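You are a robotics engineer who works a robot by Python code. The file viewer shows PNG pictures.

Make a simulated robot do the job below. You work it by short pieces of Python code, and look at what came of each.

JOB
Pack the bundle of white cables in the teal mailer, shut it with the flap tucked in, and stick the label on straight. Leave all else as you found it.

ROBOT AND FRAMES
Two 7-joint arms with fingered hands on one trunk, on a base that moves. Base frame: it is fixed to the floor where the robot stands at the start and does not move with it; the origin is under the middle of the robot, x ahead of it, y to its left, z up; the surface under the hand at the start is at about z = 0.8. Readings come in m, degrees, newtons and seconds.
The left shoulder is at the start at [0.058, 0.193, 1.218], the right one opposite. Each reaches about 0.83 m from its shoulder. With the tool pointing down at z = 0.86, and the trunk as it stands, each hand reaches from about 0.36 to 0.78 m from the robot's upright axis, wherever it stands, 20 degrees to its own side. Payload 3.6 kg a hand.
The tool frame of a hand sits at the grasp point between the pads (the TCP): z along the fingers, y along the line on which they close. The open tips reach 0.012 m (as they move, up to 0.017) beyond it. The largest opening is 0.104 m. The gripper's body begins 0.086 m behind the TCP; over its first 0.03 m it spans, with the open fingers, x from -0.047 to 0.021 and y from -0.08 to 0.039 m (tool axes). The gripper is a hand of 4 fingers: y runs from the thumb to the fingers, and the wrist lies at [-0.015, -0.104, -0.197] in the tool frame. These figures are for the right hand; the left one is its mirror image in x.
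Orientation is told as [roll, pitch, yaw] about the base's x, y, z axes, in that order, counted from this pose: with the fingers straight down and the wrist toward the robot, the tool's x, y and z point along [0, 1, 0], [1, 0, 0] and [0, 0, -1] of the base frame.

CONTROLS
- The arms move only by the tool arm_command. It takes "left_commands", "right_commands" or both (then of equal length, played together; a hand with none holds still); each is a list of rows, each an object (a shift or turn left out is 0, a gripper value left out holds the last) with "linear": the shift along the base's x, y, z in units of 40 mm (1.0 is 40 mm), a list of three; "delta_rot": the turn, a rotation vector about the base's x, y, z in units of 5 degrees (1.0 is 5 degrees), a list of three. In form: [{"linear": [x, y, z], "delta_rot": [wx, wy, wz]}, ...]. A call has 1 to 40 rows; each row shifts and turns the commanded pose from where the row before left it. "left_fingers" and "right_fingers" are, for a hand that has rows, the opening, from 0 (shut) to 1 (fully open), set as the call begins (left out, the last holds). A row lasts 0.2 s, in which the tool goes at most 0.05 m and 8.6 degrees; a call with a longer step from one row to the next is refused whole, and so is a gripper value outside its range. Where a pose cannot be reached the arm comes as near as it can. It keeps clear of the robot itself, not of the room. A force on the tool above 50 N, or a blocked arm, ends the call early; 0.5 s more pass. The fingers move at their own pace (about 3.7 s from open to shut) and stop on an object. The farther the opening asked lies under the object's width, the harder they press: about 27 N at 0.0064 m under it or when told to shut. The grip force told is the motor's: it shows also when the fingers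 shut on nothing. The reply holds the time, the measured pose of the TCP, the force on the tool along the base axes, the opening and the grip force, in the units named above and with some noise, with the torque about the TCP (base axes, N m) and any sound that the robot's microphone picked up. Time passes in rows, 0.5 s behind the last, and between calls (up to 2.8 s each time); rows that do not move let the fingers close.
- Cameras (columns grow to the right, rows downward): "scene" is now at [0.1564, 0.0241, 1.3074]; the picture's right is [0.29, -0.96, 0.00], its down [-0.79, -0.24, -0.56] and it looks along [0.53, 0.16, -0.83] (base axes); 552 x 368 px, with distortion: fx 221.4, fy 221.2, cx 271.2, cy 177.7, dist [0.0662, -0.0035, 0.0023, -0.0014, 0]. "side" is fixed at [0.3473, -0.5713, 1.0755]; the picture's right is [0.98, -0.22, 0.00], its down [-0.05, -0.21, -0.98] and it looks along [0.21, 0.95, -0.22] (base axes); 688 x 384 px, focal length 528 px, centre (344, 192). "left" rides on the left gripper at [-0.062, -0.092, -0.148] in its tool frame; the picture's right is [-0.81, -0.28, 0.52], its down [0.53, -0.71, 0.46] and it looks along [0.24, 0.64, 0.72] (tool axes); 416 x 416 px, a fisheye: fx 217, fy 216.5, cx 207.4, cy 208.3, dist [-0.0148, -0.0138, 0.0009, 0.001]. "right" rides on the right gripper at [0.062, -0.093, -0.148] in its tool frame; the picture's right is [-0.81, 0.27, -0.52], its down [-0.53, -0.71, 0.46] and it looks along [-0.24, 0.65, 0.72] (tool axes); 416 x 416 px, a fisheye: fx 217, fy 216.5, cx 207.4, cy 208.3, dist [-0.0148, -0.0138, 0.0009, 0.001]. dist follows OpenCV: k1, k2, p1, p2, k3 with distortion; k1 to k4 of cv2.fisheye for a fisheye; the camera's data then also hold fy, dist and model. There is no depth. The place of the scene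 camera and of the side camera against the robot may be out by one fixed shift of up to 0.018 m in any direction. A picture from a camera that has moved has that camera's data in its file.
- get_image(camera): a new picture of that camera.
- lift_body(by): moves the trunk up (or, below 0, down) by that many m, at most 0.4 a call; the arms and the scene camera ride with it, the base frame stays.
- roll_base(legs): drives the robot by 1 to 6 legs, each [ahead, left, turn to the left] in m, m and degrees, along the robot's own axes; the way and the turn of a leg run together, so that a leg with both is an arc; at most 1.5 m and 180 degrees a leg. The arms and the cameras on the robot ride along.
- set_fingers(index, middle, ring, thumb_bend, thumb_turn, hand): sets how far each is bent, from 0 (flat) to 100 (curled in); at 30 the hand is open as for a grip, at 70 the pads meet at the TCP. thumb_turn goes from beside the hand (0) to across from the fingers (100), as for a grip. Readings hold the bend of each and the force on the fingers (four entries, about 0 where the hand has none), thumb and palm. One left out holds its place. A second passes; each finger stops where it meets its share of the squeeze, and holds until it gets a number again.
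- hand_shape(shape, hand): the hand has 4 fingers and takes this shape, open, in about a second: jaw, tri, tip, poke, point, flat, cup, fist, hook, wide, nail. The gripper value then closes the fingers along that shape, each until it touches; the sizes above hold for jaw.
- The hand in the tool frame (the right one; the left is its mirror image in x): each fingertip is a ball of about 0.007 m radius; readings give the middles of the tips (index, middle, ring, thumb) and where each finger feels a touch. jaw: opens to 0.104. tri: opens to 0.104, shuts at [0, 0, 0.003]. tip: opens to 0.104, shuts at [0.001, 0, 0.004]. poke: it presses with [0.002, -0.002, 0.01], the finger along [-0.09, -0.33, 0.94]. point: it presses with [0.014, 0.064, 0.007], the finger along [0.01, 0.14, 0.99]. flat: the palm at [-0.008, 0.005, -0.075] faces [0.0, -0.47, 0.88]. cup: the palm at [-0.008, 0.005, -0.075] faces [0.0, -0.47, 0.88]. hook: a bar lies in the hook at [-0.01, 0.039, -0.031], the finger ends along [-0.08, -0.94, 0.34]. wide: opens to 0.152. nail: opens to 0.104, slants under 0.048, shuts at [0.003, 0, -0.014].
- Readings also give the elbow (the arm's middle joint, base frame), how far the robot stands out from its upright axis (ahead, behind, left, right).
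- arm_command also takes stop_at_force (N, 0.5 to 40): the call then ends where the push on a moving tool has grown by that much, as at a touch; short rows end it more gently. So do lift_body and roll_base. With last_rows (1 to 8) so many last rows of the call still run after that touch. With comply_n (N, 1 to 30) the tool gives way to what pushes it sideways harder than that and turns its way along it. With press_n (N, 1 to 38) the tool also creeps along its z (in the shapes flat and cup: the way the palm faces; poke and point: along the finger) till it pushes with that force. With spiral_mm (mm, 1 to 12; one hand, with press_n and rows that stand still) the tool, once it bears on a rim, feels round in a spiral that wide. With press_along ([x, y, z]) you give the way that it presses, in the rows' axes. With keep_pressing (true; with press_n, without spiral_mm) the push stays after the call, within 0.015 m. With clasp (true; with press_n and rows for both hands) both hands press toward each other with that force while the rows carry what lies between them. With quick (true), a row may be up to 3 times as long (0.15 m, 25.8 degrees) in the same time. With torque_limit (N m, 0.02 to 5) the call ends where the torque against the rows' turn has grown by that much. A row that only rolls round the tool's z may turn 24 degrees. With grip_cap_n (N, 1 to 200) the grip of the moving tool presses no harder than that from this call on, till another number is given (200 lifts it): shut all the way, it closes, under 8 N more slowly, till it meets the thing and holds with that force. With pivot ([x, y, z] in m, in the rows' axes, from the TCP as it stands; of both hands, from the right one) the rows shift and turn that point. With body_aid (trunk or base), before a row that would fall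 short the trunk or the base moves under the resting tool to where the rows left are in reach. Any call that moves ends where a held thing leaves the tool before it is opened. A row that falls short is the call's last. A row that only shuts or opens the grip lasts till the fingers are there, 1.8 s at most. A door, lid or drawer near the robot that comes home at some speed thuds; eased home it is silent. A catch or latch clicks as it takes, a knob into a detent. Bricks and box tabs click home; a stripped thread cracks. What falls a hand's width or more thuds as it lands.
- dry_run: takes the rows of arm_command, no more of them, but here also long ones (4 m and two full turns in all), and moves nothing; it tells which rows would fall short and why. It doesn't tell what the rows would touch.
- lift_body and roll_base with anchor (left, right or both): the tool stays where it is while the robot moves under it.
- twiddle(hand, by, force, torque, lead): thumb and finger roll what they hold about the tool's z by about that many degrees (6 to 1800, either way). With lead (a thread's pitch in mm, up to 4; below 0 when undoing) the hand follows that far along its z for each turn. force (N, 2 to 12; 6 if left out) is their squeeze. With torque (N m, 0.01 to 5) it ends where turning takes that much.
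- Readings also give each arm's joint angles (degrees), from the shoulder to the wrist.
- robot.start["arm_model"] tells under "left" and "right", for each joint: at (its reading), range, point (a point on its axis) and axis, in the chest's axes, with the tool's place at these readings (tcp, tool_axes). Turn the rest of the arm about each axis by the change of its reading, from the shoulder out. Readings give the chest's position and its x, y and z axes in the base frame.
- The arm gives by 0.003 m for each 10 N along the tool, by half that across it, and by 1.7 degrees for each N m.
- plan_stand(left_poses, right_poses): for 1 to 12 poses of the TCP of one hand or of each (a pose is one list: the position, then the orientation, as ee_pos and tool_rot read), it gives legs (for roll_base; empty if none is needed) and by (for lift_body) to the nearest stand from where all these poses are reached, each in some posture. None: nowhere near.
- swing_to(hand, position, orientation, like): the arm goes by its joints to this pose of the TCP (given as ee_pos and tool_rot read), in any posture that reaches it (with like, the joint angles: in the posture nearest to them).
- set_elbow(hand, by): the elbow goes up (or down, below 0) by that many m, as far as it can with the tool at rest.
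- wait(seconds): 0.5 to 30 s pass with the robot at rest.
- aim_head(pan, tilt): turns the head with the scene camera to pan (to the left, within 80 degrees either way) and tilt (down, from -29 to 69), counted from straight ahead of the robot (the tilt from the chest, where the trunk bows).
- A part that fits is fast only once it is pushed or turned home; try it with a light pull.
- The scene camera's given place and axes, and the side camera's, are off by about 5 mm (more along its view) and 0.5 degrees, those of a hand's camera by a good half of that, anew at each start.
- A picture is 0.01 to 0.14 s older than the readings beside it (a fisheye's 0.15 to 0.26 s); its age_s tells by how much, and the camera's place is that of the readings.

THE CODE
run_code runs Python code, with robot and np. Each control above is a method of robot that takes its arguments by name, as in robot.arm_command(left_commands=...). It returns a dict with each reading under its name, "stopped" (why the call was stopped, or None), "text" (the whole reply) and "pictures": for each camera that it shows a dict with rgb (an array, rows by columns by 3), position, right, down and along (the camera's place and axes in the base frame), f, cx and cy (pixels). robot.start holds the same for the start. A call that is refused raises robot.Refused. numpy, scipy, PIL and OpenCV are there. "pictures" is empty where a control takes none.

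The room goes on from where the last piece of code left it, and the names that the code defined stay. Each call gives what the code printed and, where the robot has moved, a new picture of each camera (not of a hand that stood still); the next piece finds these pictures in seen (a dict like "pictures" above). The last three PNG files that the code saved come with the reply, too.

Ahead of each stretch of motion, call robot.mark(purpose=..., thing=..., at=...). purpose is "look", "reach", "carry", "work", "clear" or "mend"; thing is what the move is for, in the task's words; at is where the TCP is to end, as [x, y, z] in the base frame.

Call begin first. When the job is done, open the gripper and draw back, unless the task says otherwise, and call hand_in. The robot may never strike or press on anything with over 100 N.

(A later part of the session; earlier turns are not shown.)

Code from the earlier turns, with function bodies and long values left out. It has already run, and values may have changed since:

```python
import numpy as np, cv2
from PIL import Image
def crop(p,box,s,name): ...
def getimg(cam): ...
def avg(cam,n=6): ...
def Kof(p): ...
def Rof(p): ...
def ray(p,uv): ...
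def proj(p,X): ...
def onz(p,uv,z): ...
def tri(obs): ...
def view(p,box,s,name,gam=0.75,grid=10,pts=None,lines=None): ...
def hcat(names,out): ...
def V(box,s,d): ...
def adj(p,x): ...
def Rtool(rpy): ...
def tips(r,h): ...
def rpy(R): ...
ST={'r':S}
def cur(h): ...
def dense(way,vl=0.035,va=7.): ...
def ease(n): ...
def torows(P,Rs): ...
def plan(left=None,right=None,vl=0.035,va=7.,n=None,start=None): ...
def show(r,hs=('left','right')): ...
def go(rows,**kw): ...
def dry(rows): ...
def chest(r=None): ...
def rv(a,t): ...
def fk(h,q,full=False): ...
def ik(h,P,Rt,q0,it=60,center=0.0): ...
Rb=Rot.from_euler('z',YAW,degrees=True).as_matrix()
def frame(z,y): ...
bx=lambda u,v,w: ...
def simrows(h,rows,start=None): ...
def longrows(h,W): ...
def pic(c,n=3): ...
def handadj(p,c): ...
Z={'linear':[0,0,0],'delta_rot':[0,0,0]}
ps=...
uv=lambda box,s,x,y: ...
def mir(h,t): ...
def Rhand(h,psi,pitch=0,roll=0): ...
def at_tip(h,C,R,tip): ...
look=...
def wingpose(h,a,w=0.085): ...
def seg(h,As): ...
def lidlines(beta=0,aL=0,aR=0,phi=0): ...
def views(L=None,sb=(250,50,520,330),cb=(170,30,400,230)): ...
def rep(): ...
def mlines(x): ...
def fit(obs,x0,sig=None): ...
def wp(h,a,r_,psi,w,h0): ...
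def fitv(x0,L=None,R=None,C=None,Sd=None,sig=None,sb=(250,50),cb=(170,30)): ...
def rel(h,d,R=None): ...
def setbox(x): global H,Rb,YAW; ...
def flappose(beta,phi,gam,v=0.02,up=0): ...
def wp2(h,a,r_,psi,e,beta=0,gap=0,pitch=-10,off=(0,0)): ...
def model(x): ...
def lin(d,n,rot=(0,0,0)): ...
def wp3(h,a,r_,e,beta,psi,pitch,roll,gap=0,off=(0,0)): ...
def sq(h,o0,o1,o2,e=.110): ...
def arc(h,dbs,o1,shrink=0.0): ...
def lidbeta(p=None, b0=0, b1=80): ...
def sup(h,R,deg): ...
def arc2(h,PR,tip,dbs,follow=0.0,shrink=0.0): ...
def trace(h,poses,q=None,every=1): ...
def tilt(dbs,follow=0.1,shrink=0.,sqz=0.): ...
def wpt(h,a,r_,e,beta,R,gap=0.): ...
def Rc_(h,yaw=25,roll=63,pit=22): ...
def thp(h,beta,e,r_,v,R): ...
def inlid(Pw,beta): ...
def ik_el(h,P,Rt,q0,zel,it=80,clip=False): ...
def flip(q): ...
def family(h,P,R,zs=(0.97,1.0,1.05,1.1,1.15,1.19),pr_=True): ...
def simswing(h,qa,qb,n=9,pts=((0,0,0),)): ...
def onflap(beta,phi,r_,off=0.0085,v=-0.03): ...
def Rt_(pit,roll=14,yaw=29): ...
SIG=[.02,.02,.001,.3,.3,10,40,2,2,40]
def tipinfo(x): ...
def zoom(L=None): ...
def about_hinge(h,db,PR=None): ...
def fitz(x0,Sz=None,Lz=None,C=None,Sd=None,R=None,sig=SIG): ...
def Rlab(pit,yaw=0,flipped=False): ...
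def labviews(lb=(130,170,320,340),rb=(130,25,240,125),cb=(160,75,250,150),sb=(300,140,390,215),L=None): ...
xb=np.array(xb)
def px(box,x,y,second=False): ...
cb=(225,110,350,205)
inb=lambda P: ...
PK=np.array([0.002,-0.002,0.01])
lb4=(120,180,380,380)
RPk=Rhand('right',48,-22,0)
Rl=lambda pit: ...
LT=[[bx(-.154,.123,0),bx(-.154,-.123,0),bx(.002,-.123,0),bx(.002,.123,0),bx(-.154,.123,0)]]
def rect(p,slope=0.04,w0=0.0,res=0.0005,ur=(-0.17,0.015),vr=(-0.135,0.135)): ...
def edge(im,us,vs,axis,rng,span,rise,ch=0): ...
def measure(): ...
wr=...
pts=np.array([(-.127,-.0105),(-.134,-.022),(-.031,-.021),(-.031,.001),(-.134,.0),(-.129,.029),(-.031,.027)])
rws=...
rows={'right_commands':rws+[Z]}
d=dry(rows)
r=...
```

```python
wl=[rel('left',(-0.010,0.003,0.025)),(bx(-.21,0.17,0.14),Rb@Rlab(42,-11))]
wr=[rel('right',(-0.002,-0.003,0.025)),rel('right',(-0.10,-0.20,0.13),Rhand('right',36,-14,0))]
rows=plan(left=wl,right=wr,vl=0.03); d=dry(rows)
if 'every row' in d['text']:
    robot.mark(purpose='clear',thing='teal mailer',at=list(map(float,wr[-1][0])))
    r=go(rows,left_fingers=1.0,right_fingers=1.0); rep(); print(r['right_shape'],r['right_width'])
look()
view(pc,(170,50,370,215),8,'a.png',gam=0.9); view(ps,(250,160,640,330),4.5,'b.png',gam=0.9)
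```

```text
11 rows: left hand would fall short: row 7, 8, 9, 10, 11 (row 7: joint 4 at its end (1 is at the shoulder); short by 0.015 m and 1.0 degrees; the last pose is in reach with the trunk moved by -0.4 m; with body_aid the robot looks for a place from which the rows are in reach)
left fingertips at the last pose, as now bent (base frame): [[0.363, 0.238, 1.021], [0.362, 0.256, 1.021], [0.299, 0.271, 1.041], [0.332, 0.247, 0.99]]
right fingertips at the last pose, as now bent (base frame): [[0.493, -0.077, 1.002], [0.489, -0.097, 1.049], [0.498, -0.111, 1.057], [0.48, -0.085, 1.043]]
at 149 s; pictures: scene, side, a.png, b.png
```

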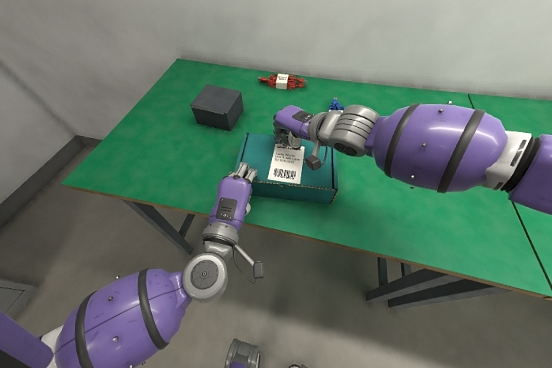

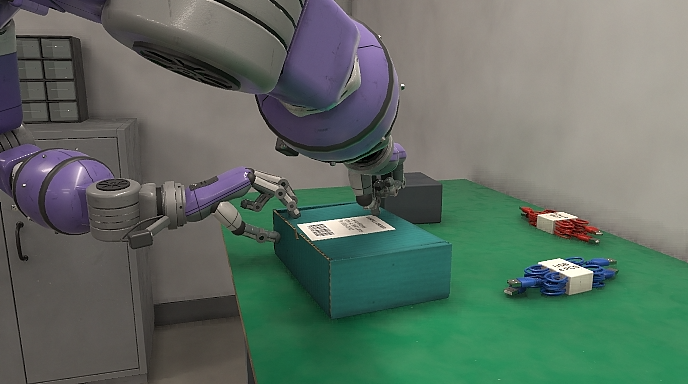

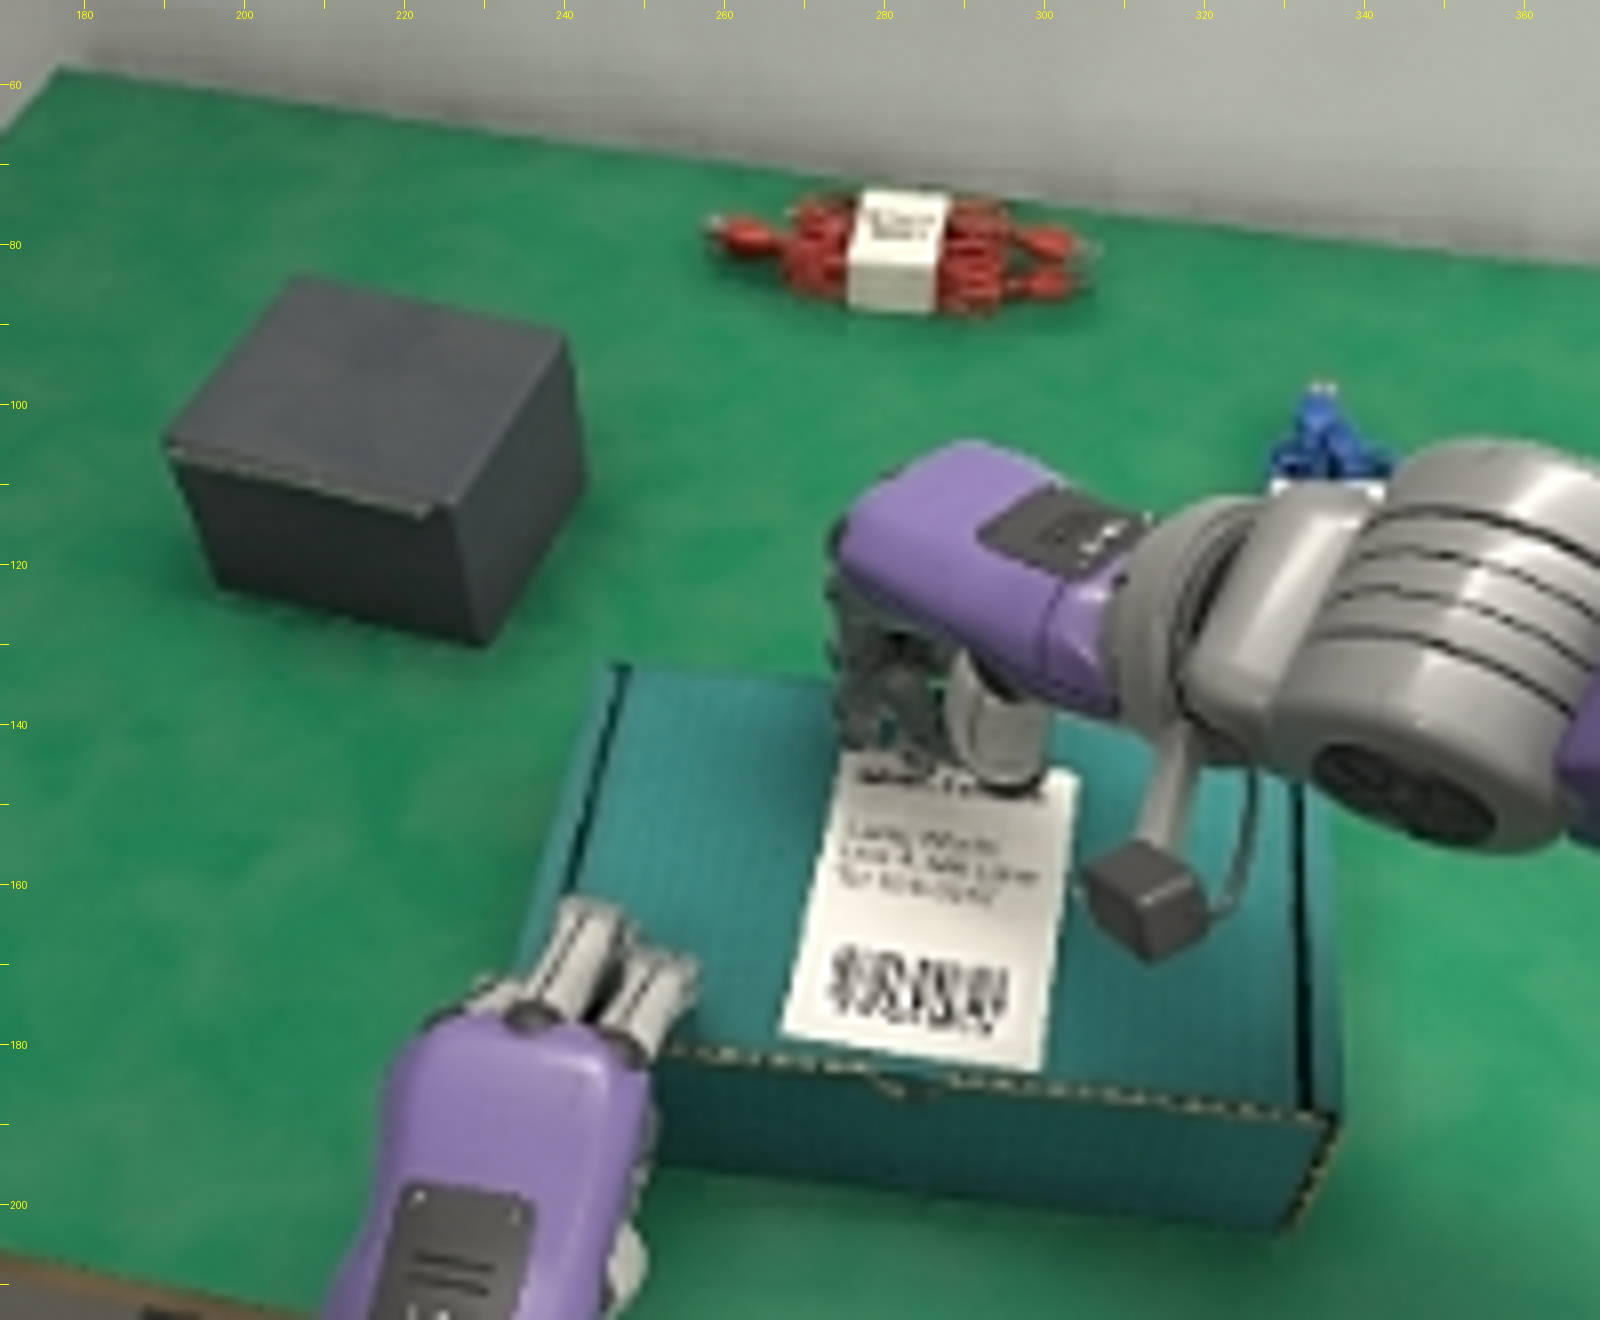

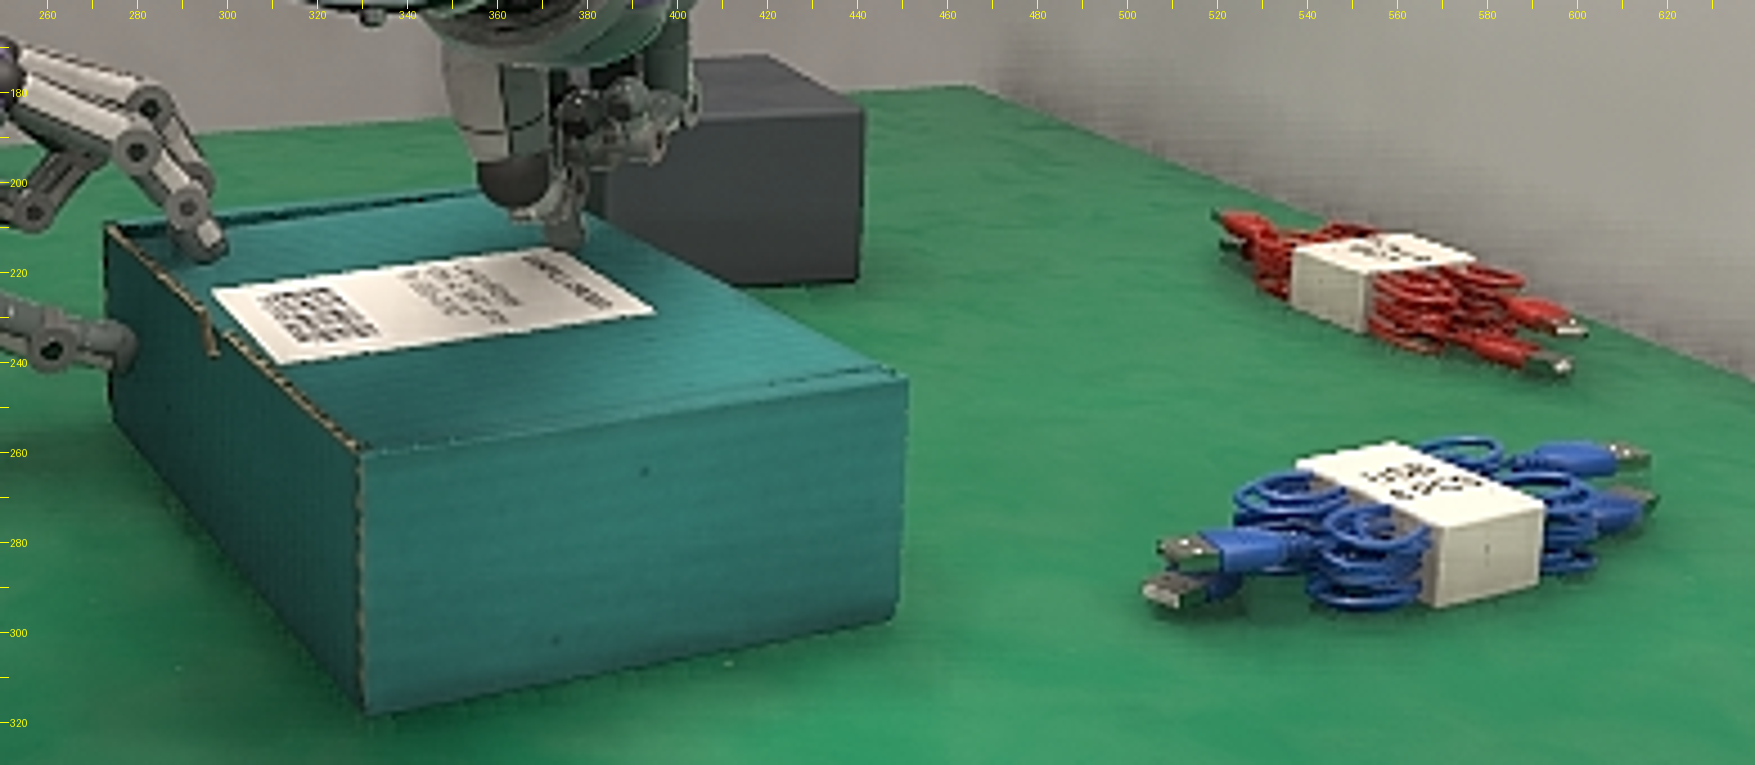

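```python
wl=[rel('left',(-0.010,0.003,0.025)),(np.array([0.42,0.34,0.99]),Rlab(42,-3))]
rows=plan(left=wl,right=wr,vl=0.03); d=dry(rows)
if 'every row' in d['text']:
    robot.mark(purpose='clear',thing='teal mailer',at=list(map(float,wr[-1][0])))
    r=go(rows,left_fingers=1.0,right_fingers=1.0); rep(); print(r['right_shape'],r['right_width'])
look()
view(pc,(170,50,370,215),8,'a.png',gam=0.9); view(ps,(250,160,640,330),4.5,'b.png',gam=0.9)
```

```text
11 rows: every row is in reach
left fingertips at the last pose, as now bent (base frame): [[0.438, 0.33, 0.999], [0.438, 0.348, 1.0], [0.376, 0.368, 1.02], [0.408, 0.341, 0.969]]
right fingertips at the last pose, as now bent (base frame): [[0.493, -0.077, 1.002], [0.489, -0.097, 1.049], [0.498, -0.111, 1.057], [0.48, -0.085, 1.043]]
t 152.6 stopped None
left ee_pos=[0.4216, 0.3406, 0.9873] tool_rot=[-0.3, -47.6, -3.1] contact_force=[0.4, 0.1, 1.0] width=0.1014 gripper_force=0.1 finger forces=[0.0, 0.0, 0.0, 0.0, 0.1, 0.0] joint angles=[-41.3, 64.5, 30.6, 134.3, 125.0, 28.3, -64.0]
right ee_pos=[0.4929, -0.0796, 1.0045] tool_rot=[-0.1, -13.8, 47.2] contact_force=[0.6, -0.6, -0.9] width=0.0001 gripper_force=0.1 finger forces=[0.0, 0.0, 0.0, 0.0, 0.1, 0.0] joint angles=[111.3, 57.8, -96.5, 120.7, -117.0, 35.7, -152.0]
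left joints allow a turn about the tool's z of [20.0, -40.0]
right joints allow a turn about the tool's z of [340.0, -10.0]
right tips in box [[-0.1299, -0.1762, 0.1309], [-0.1359, -0.1946, 0.1778], [-0.1311, -0.21, 0.1862], [-0.1434, -0.1812, 0.1718]]
left tips in box [[-0.078, 0.2287, 0.1576], [-0.0725, 0.2449, 0.1571], [-0.1541, 0.2836, 0.1483], [-0.1531, 0.2571, 0.0717]]
poke 0.0001
at 153 s; pictures: scene, right, left, side, a.png, b.png
```

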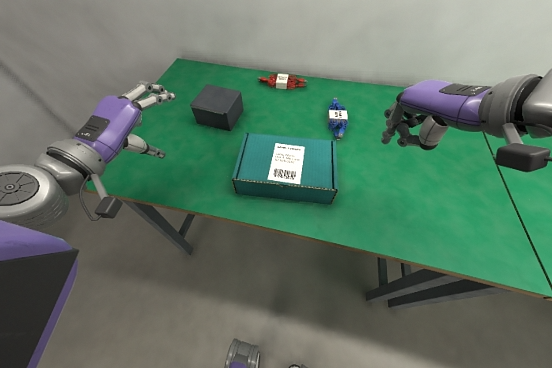

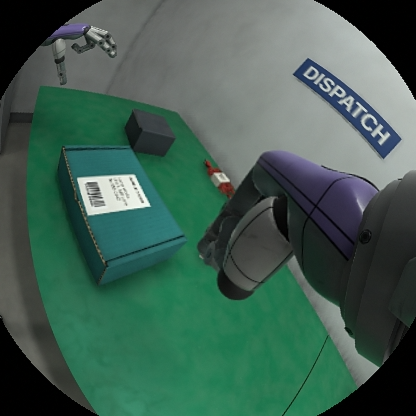

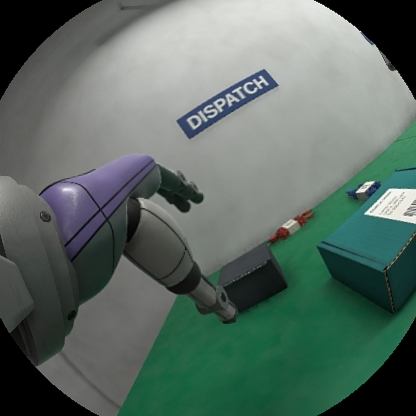

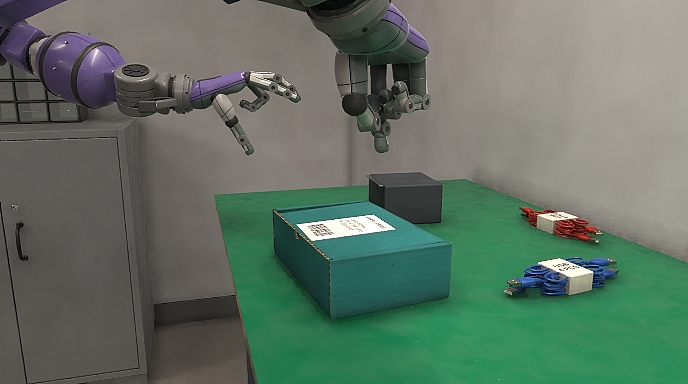

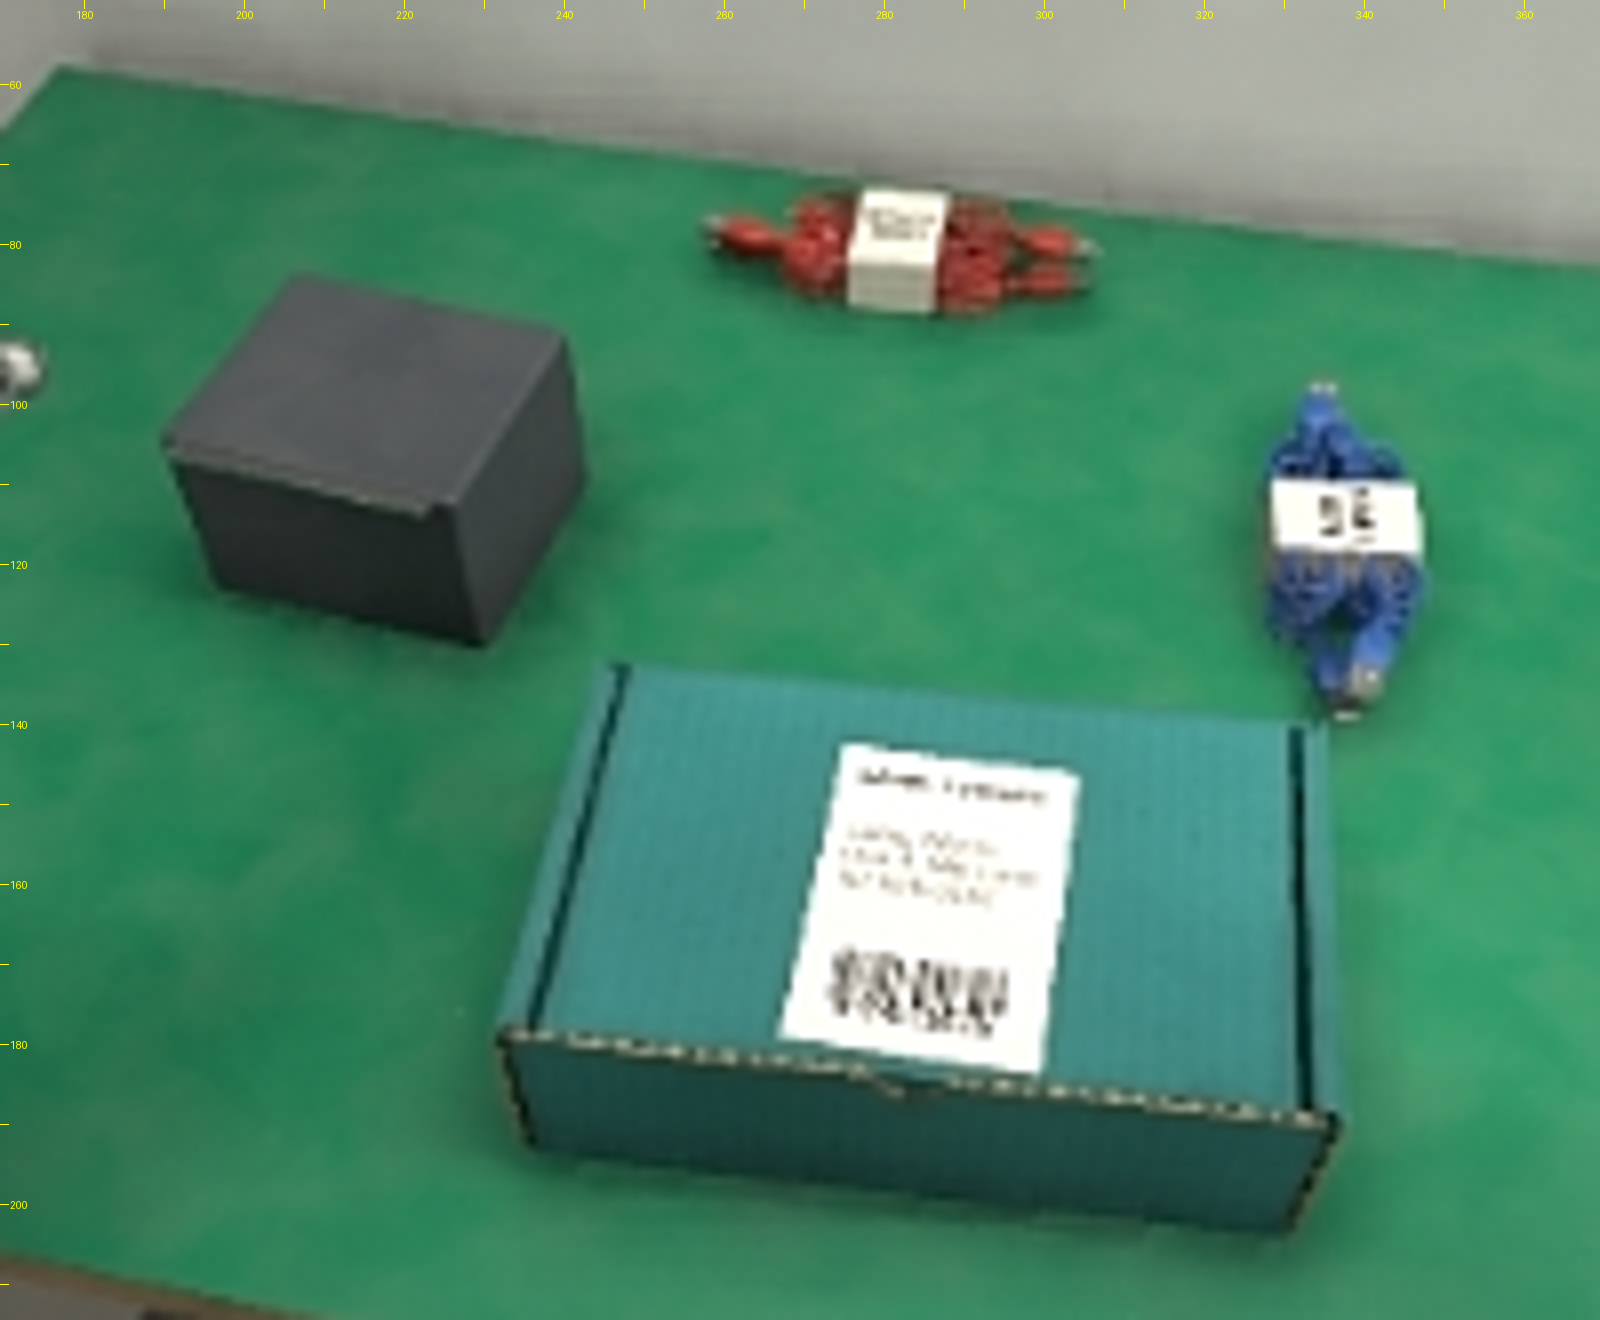

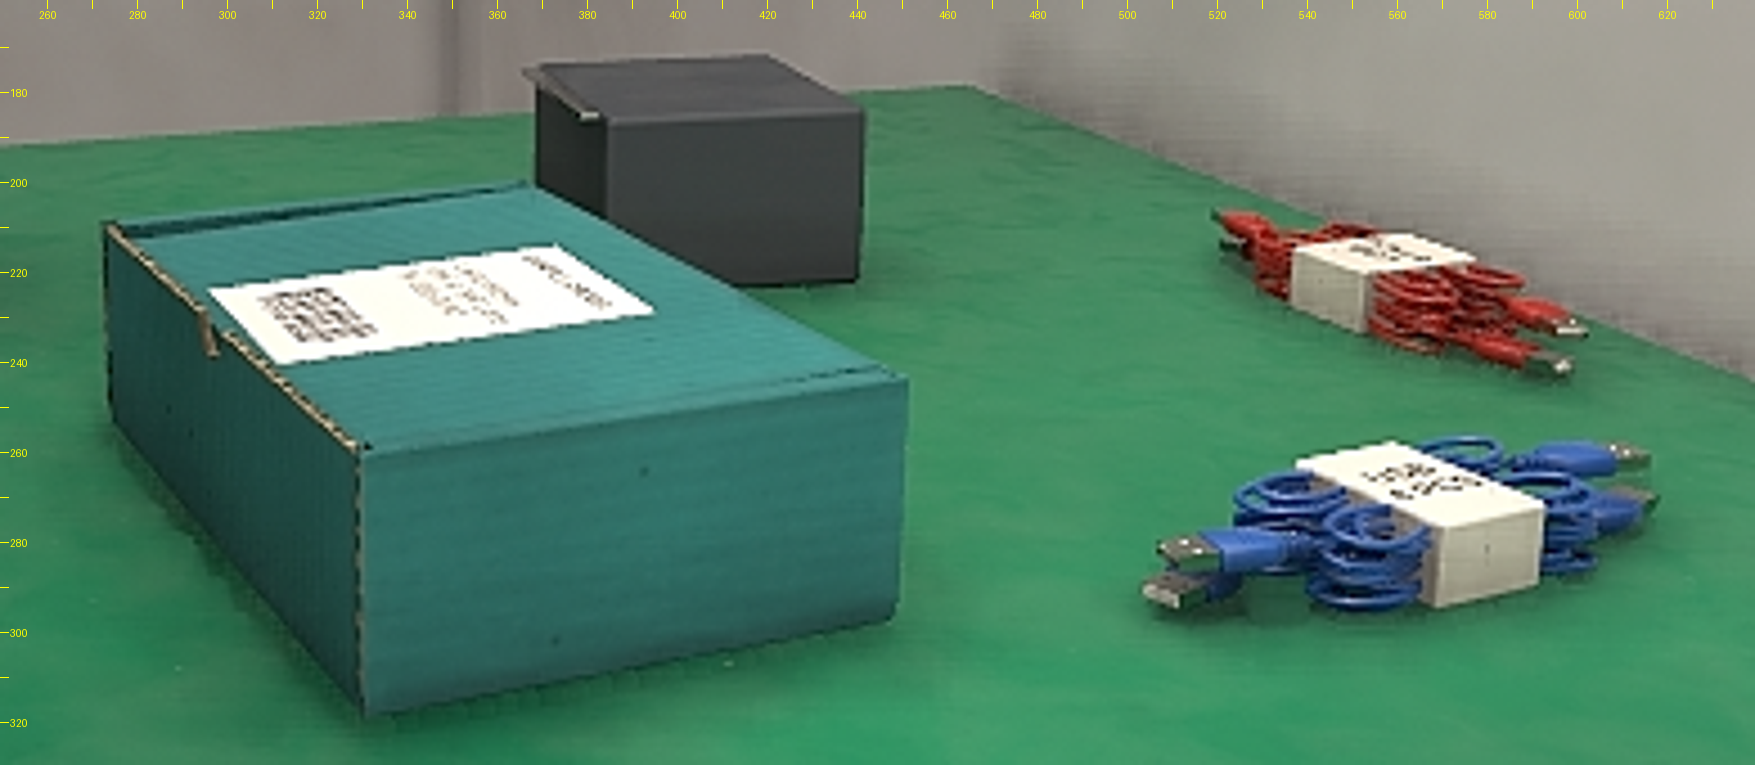

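```python
r=robot.hand_shape(shape='jaw',hand='right'); ST['r']=r; print(r['right_width'],r['left_width'])
look()
q=lambda x,y:np.array([170+x/8-.5,50+y/8-.5]); s_=lambda x,y:np.array([250+x/4.5-.5,160+y/4.5-.5])
xn=fit([(pc,{'FLT':q(494,1040),'FRT':q(1345,1127),'BRT':q(1326,722),'BLT':q(598,660),'FLB':q(528,1150),'FRB':q(1295,1235)}),(ps,{'FLT':s_(103,222),'FRT':s_(360,458),'BRT':s_(908,379),'FRB':s_(362,716)})],xb,SIG); xb[:6]=xn[:6]; setbox(xb)
im,us,vs=rect(pc); Image.fromarray(im.astype(np.uint8)).resize((len(vs)*2,len(us)*2)).save('a.png')
print('label L',edge(im,us,vs,0,(-.135,-.035),(.025,.055),1),'R',edge(im,us,vs,0,(-.135,-.04),(-.055,-.03),-1),'far',edge(im,us,vs,1,(-.035,.028),(-.034,-.015),1),'near',edge(im,us,vs,1,(-.03,.035),(-.15,-.136),-1))
im,us,vs=rect(pc,slope=0)
print('box gapL',edge(im,us,vs,0,(-.14,-.01),(.10,.122),-1,1),'gapR',edge(im,us,vs,0,(-.14,-.01),(-.122,-.10),1,1),'front',edge(im,us,vs,1,(-.11,.11),(-.165,-.151),-1,1))
view(robot.start['pictures']['side'],(200,60,660,340),2,'t1.png',gam=1);view(ps,(200,60,660,340),2,'t2.png',gam=1);hcat(['t1.png','t2.png'],'b.png')
```

```text
0.0958 0.1014
fit [ 0.5827  0.1151  0.8707 -0.0054 -0.1656  9.9174 91.     89.4548 90.
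 90.    ] rms 0.4705485911956104
label L (np.float64(-2.87), np.float64(0.0377), np.float64(0.37)) R (np.float64(-2.9), np.float64(-0.0399), np.float64(0.36)) far (np.float64(-2.21), np.float64(-0.0285), np.float64(0.54)) near (np.float64(-2.61), np.float64(-0.1437), np.float64(0.46))
box gapL (np.float64(0.26), np.float64(0.1152), np.float64(0.39)) gapR (np.float64(0.17), np.float64(-0.1143), np.float64(0.4)) front (np.float64(0.12), np.float64(-0.1561), np.float64(0.97))
at 154 s; pictures: scene, right, side, a.png, b.png
```

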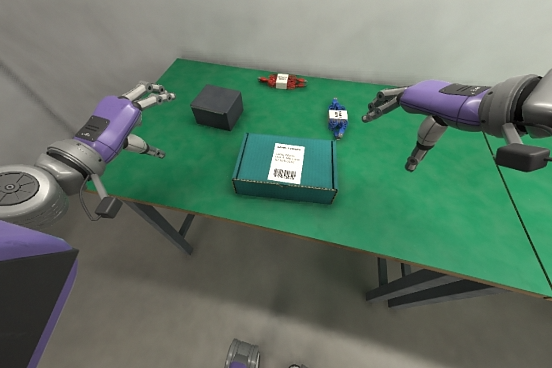

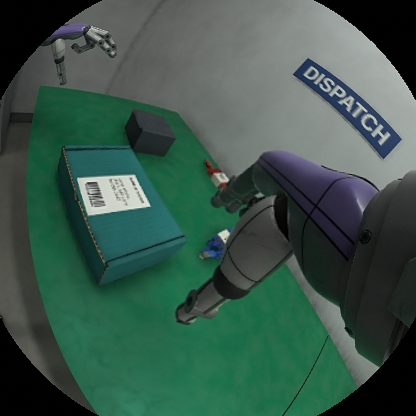

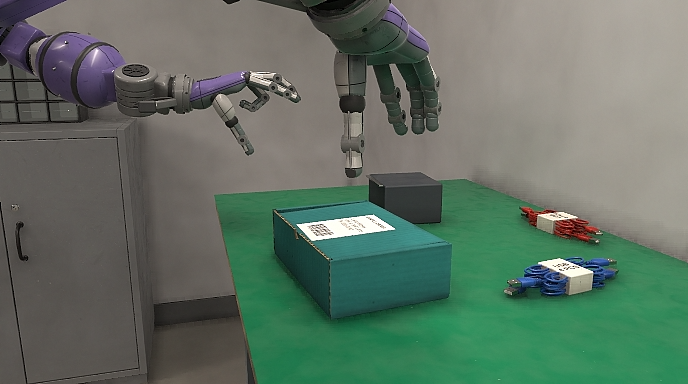

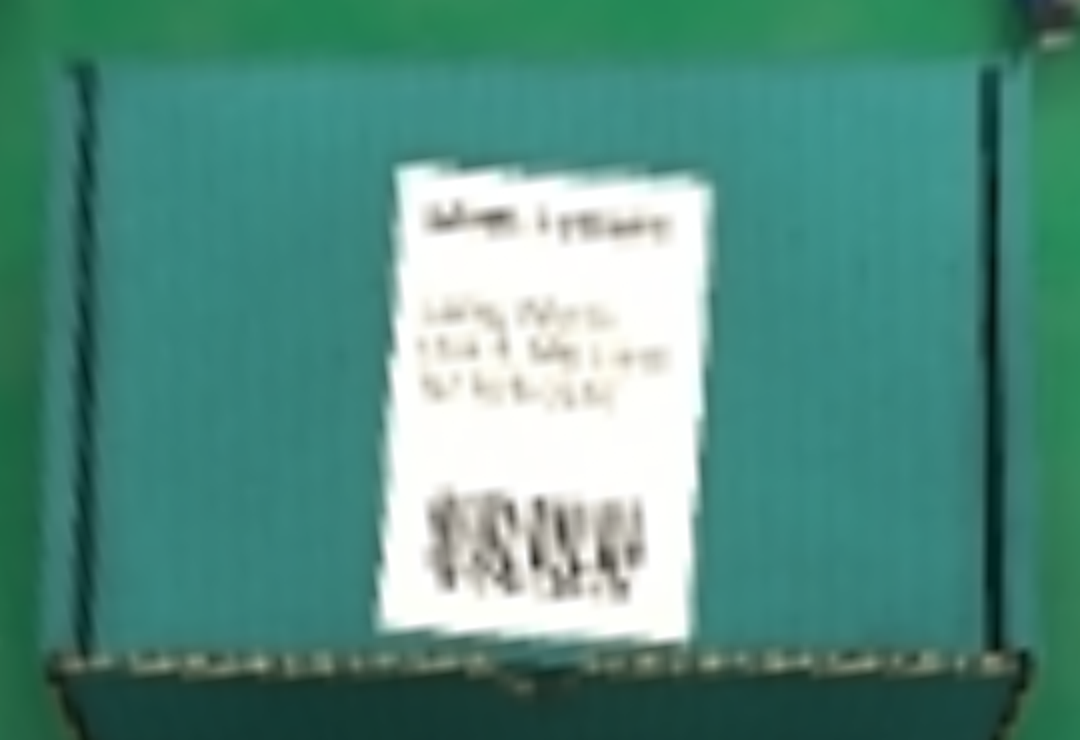

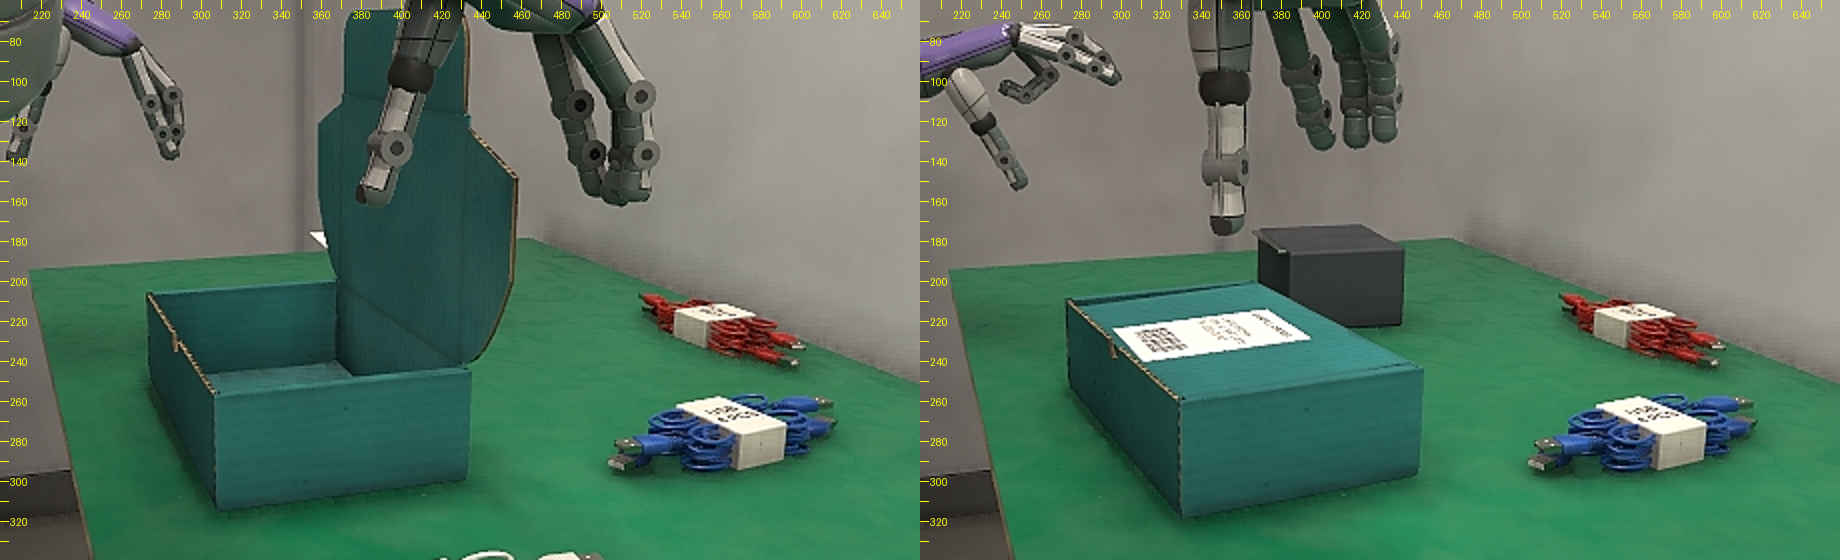

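Request:
hand_in()

```text
Handed in.
```

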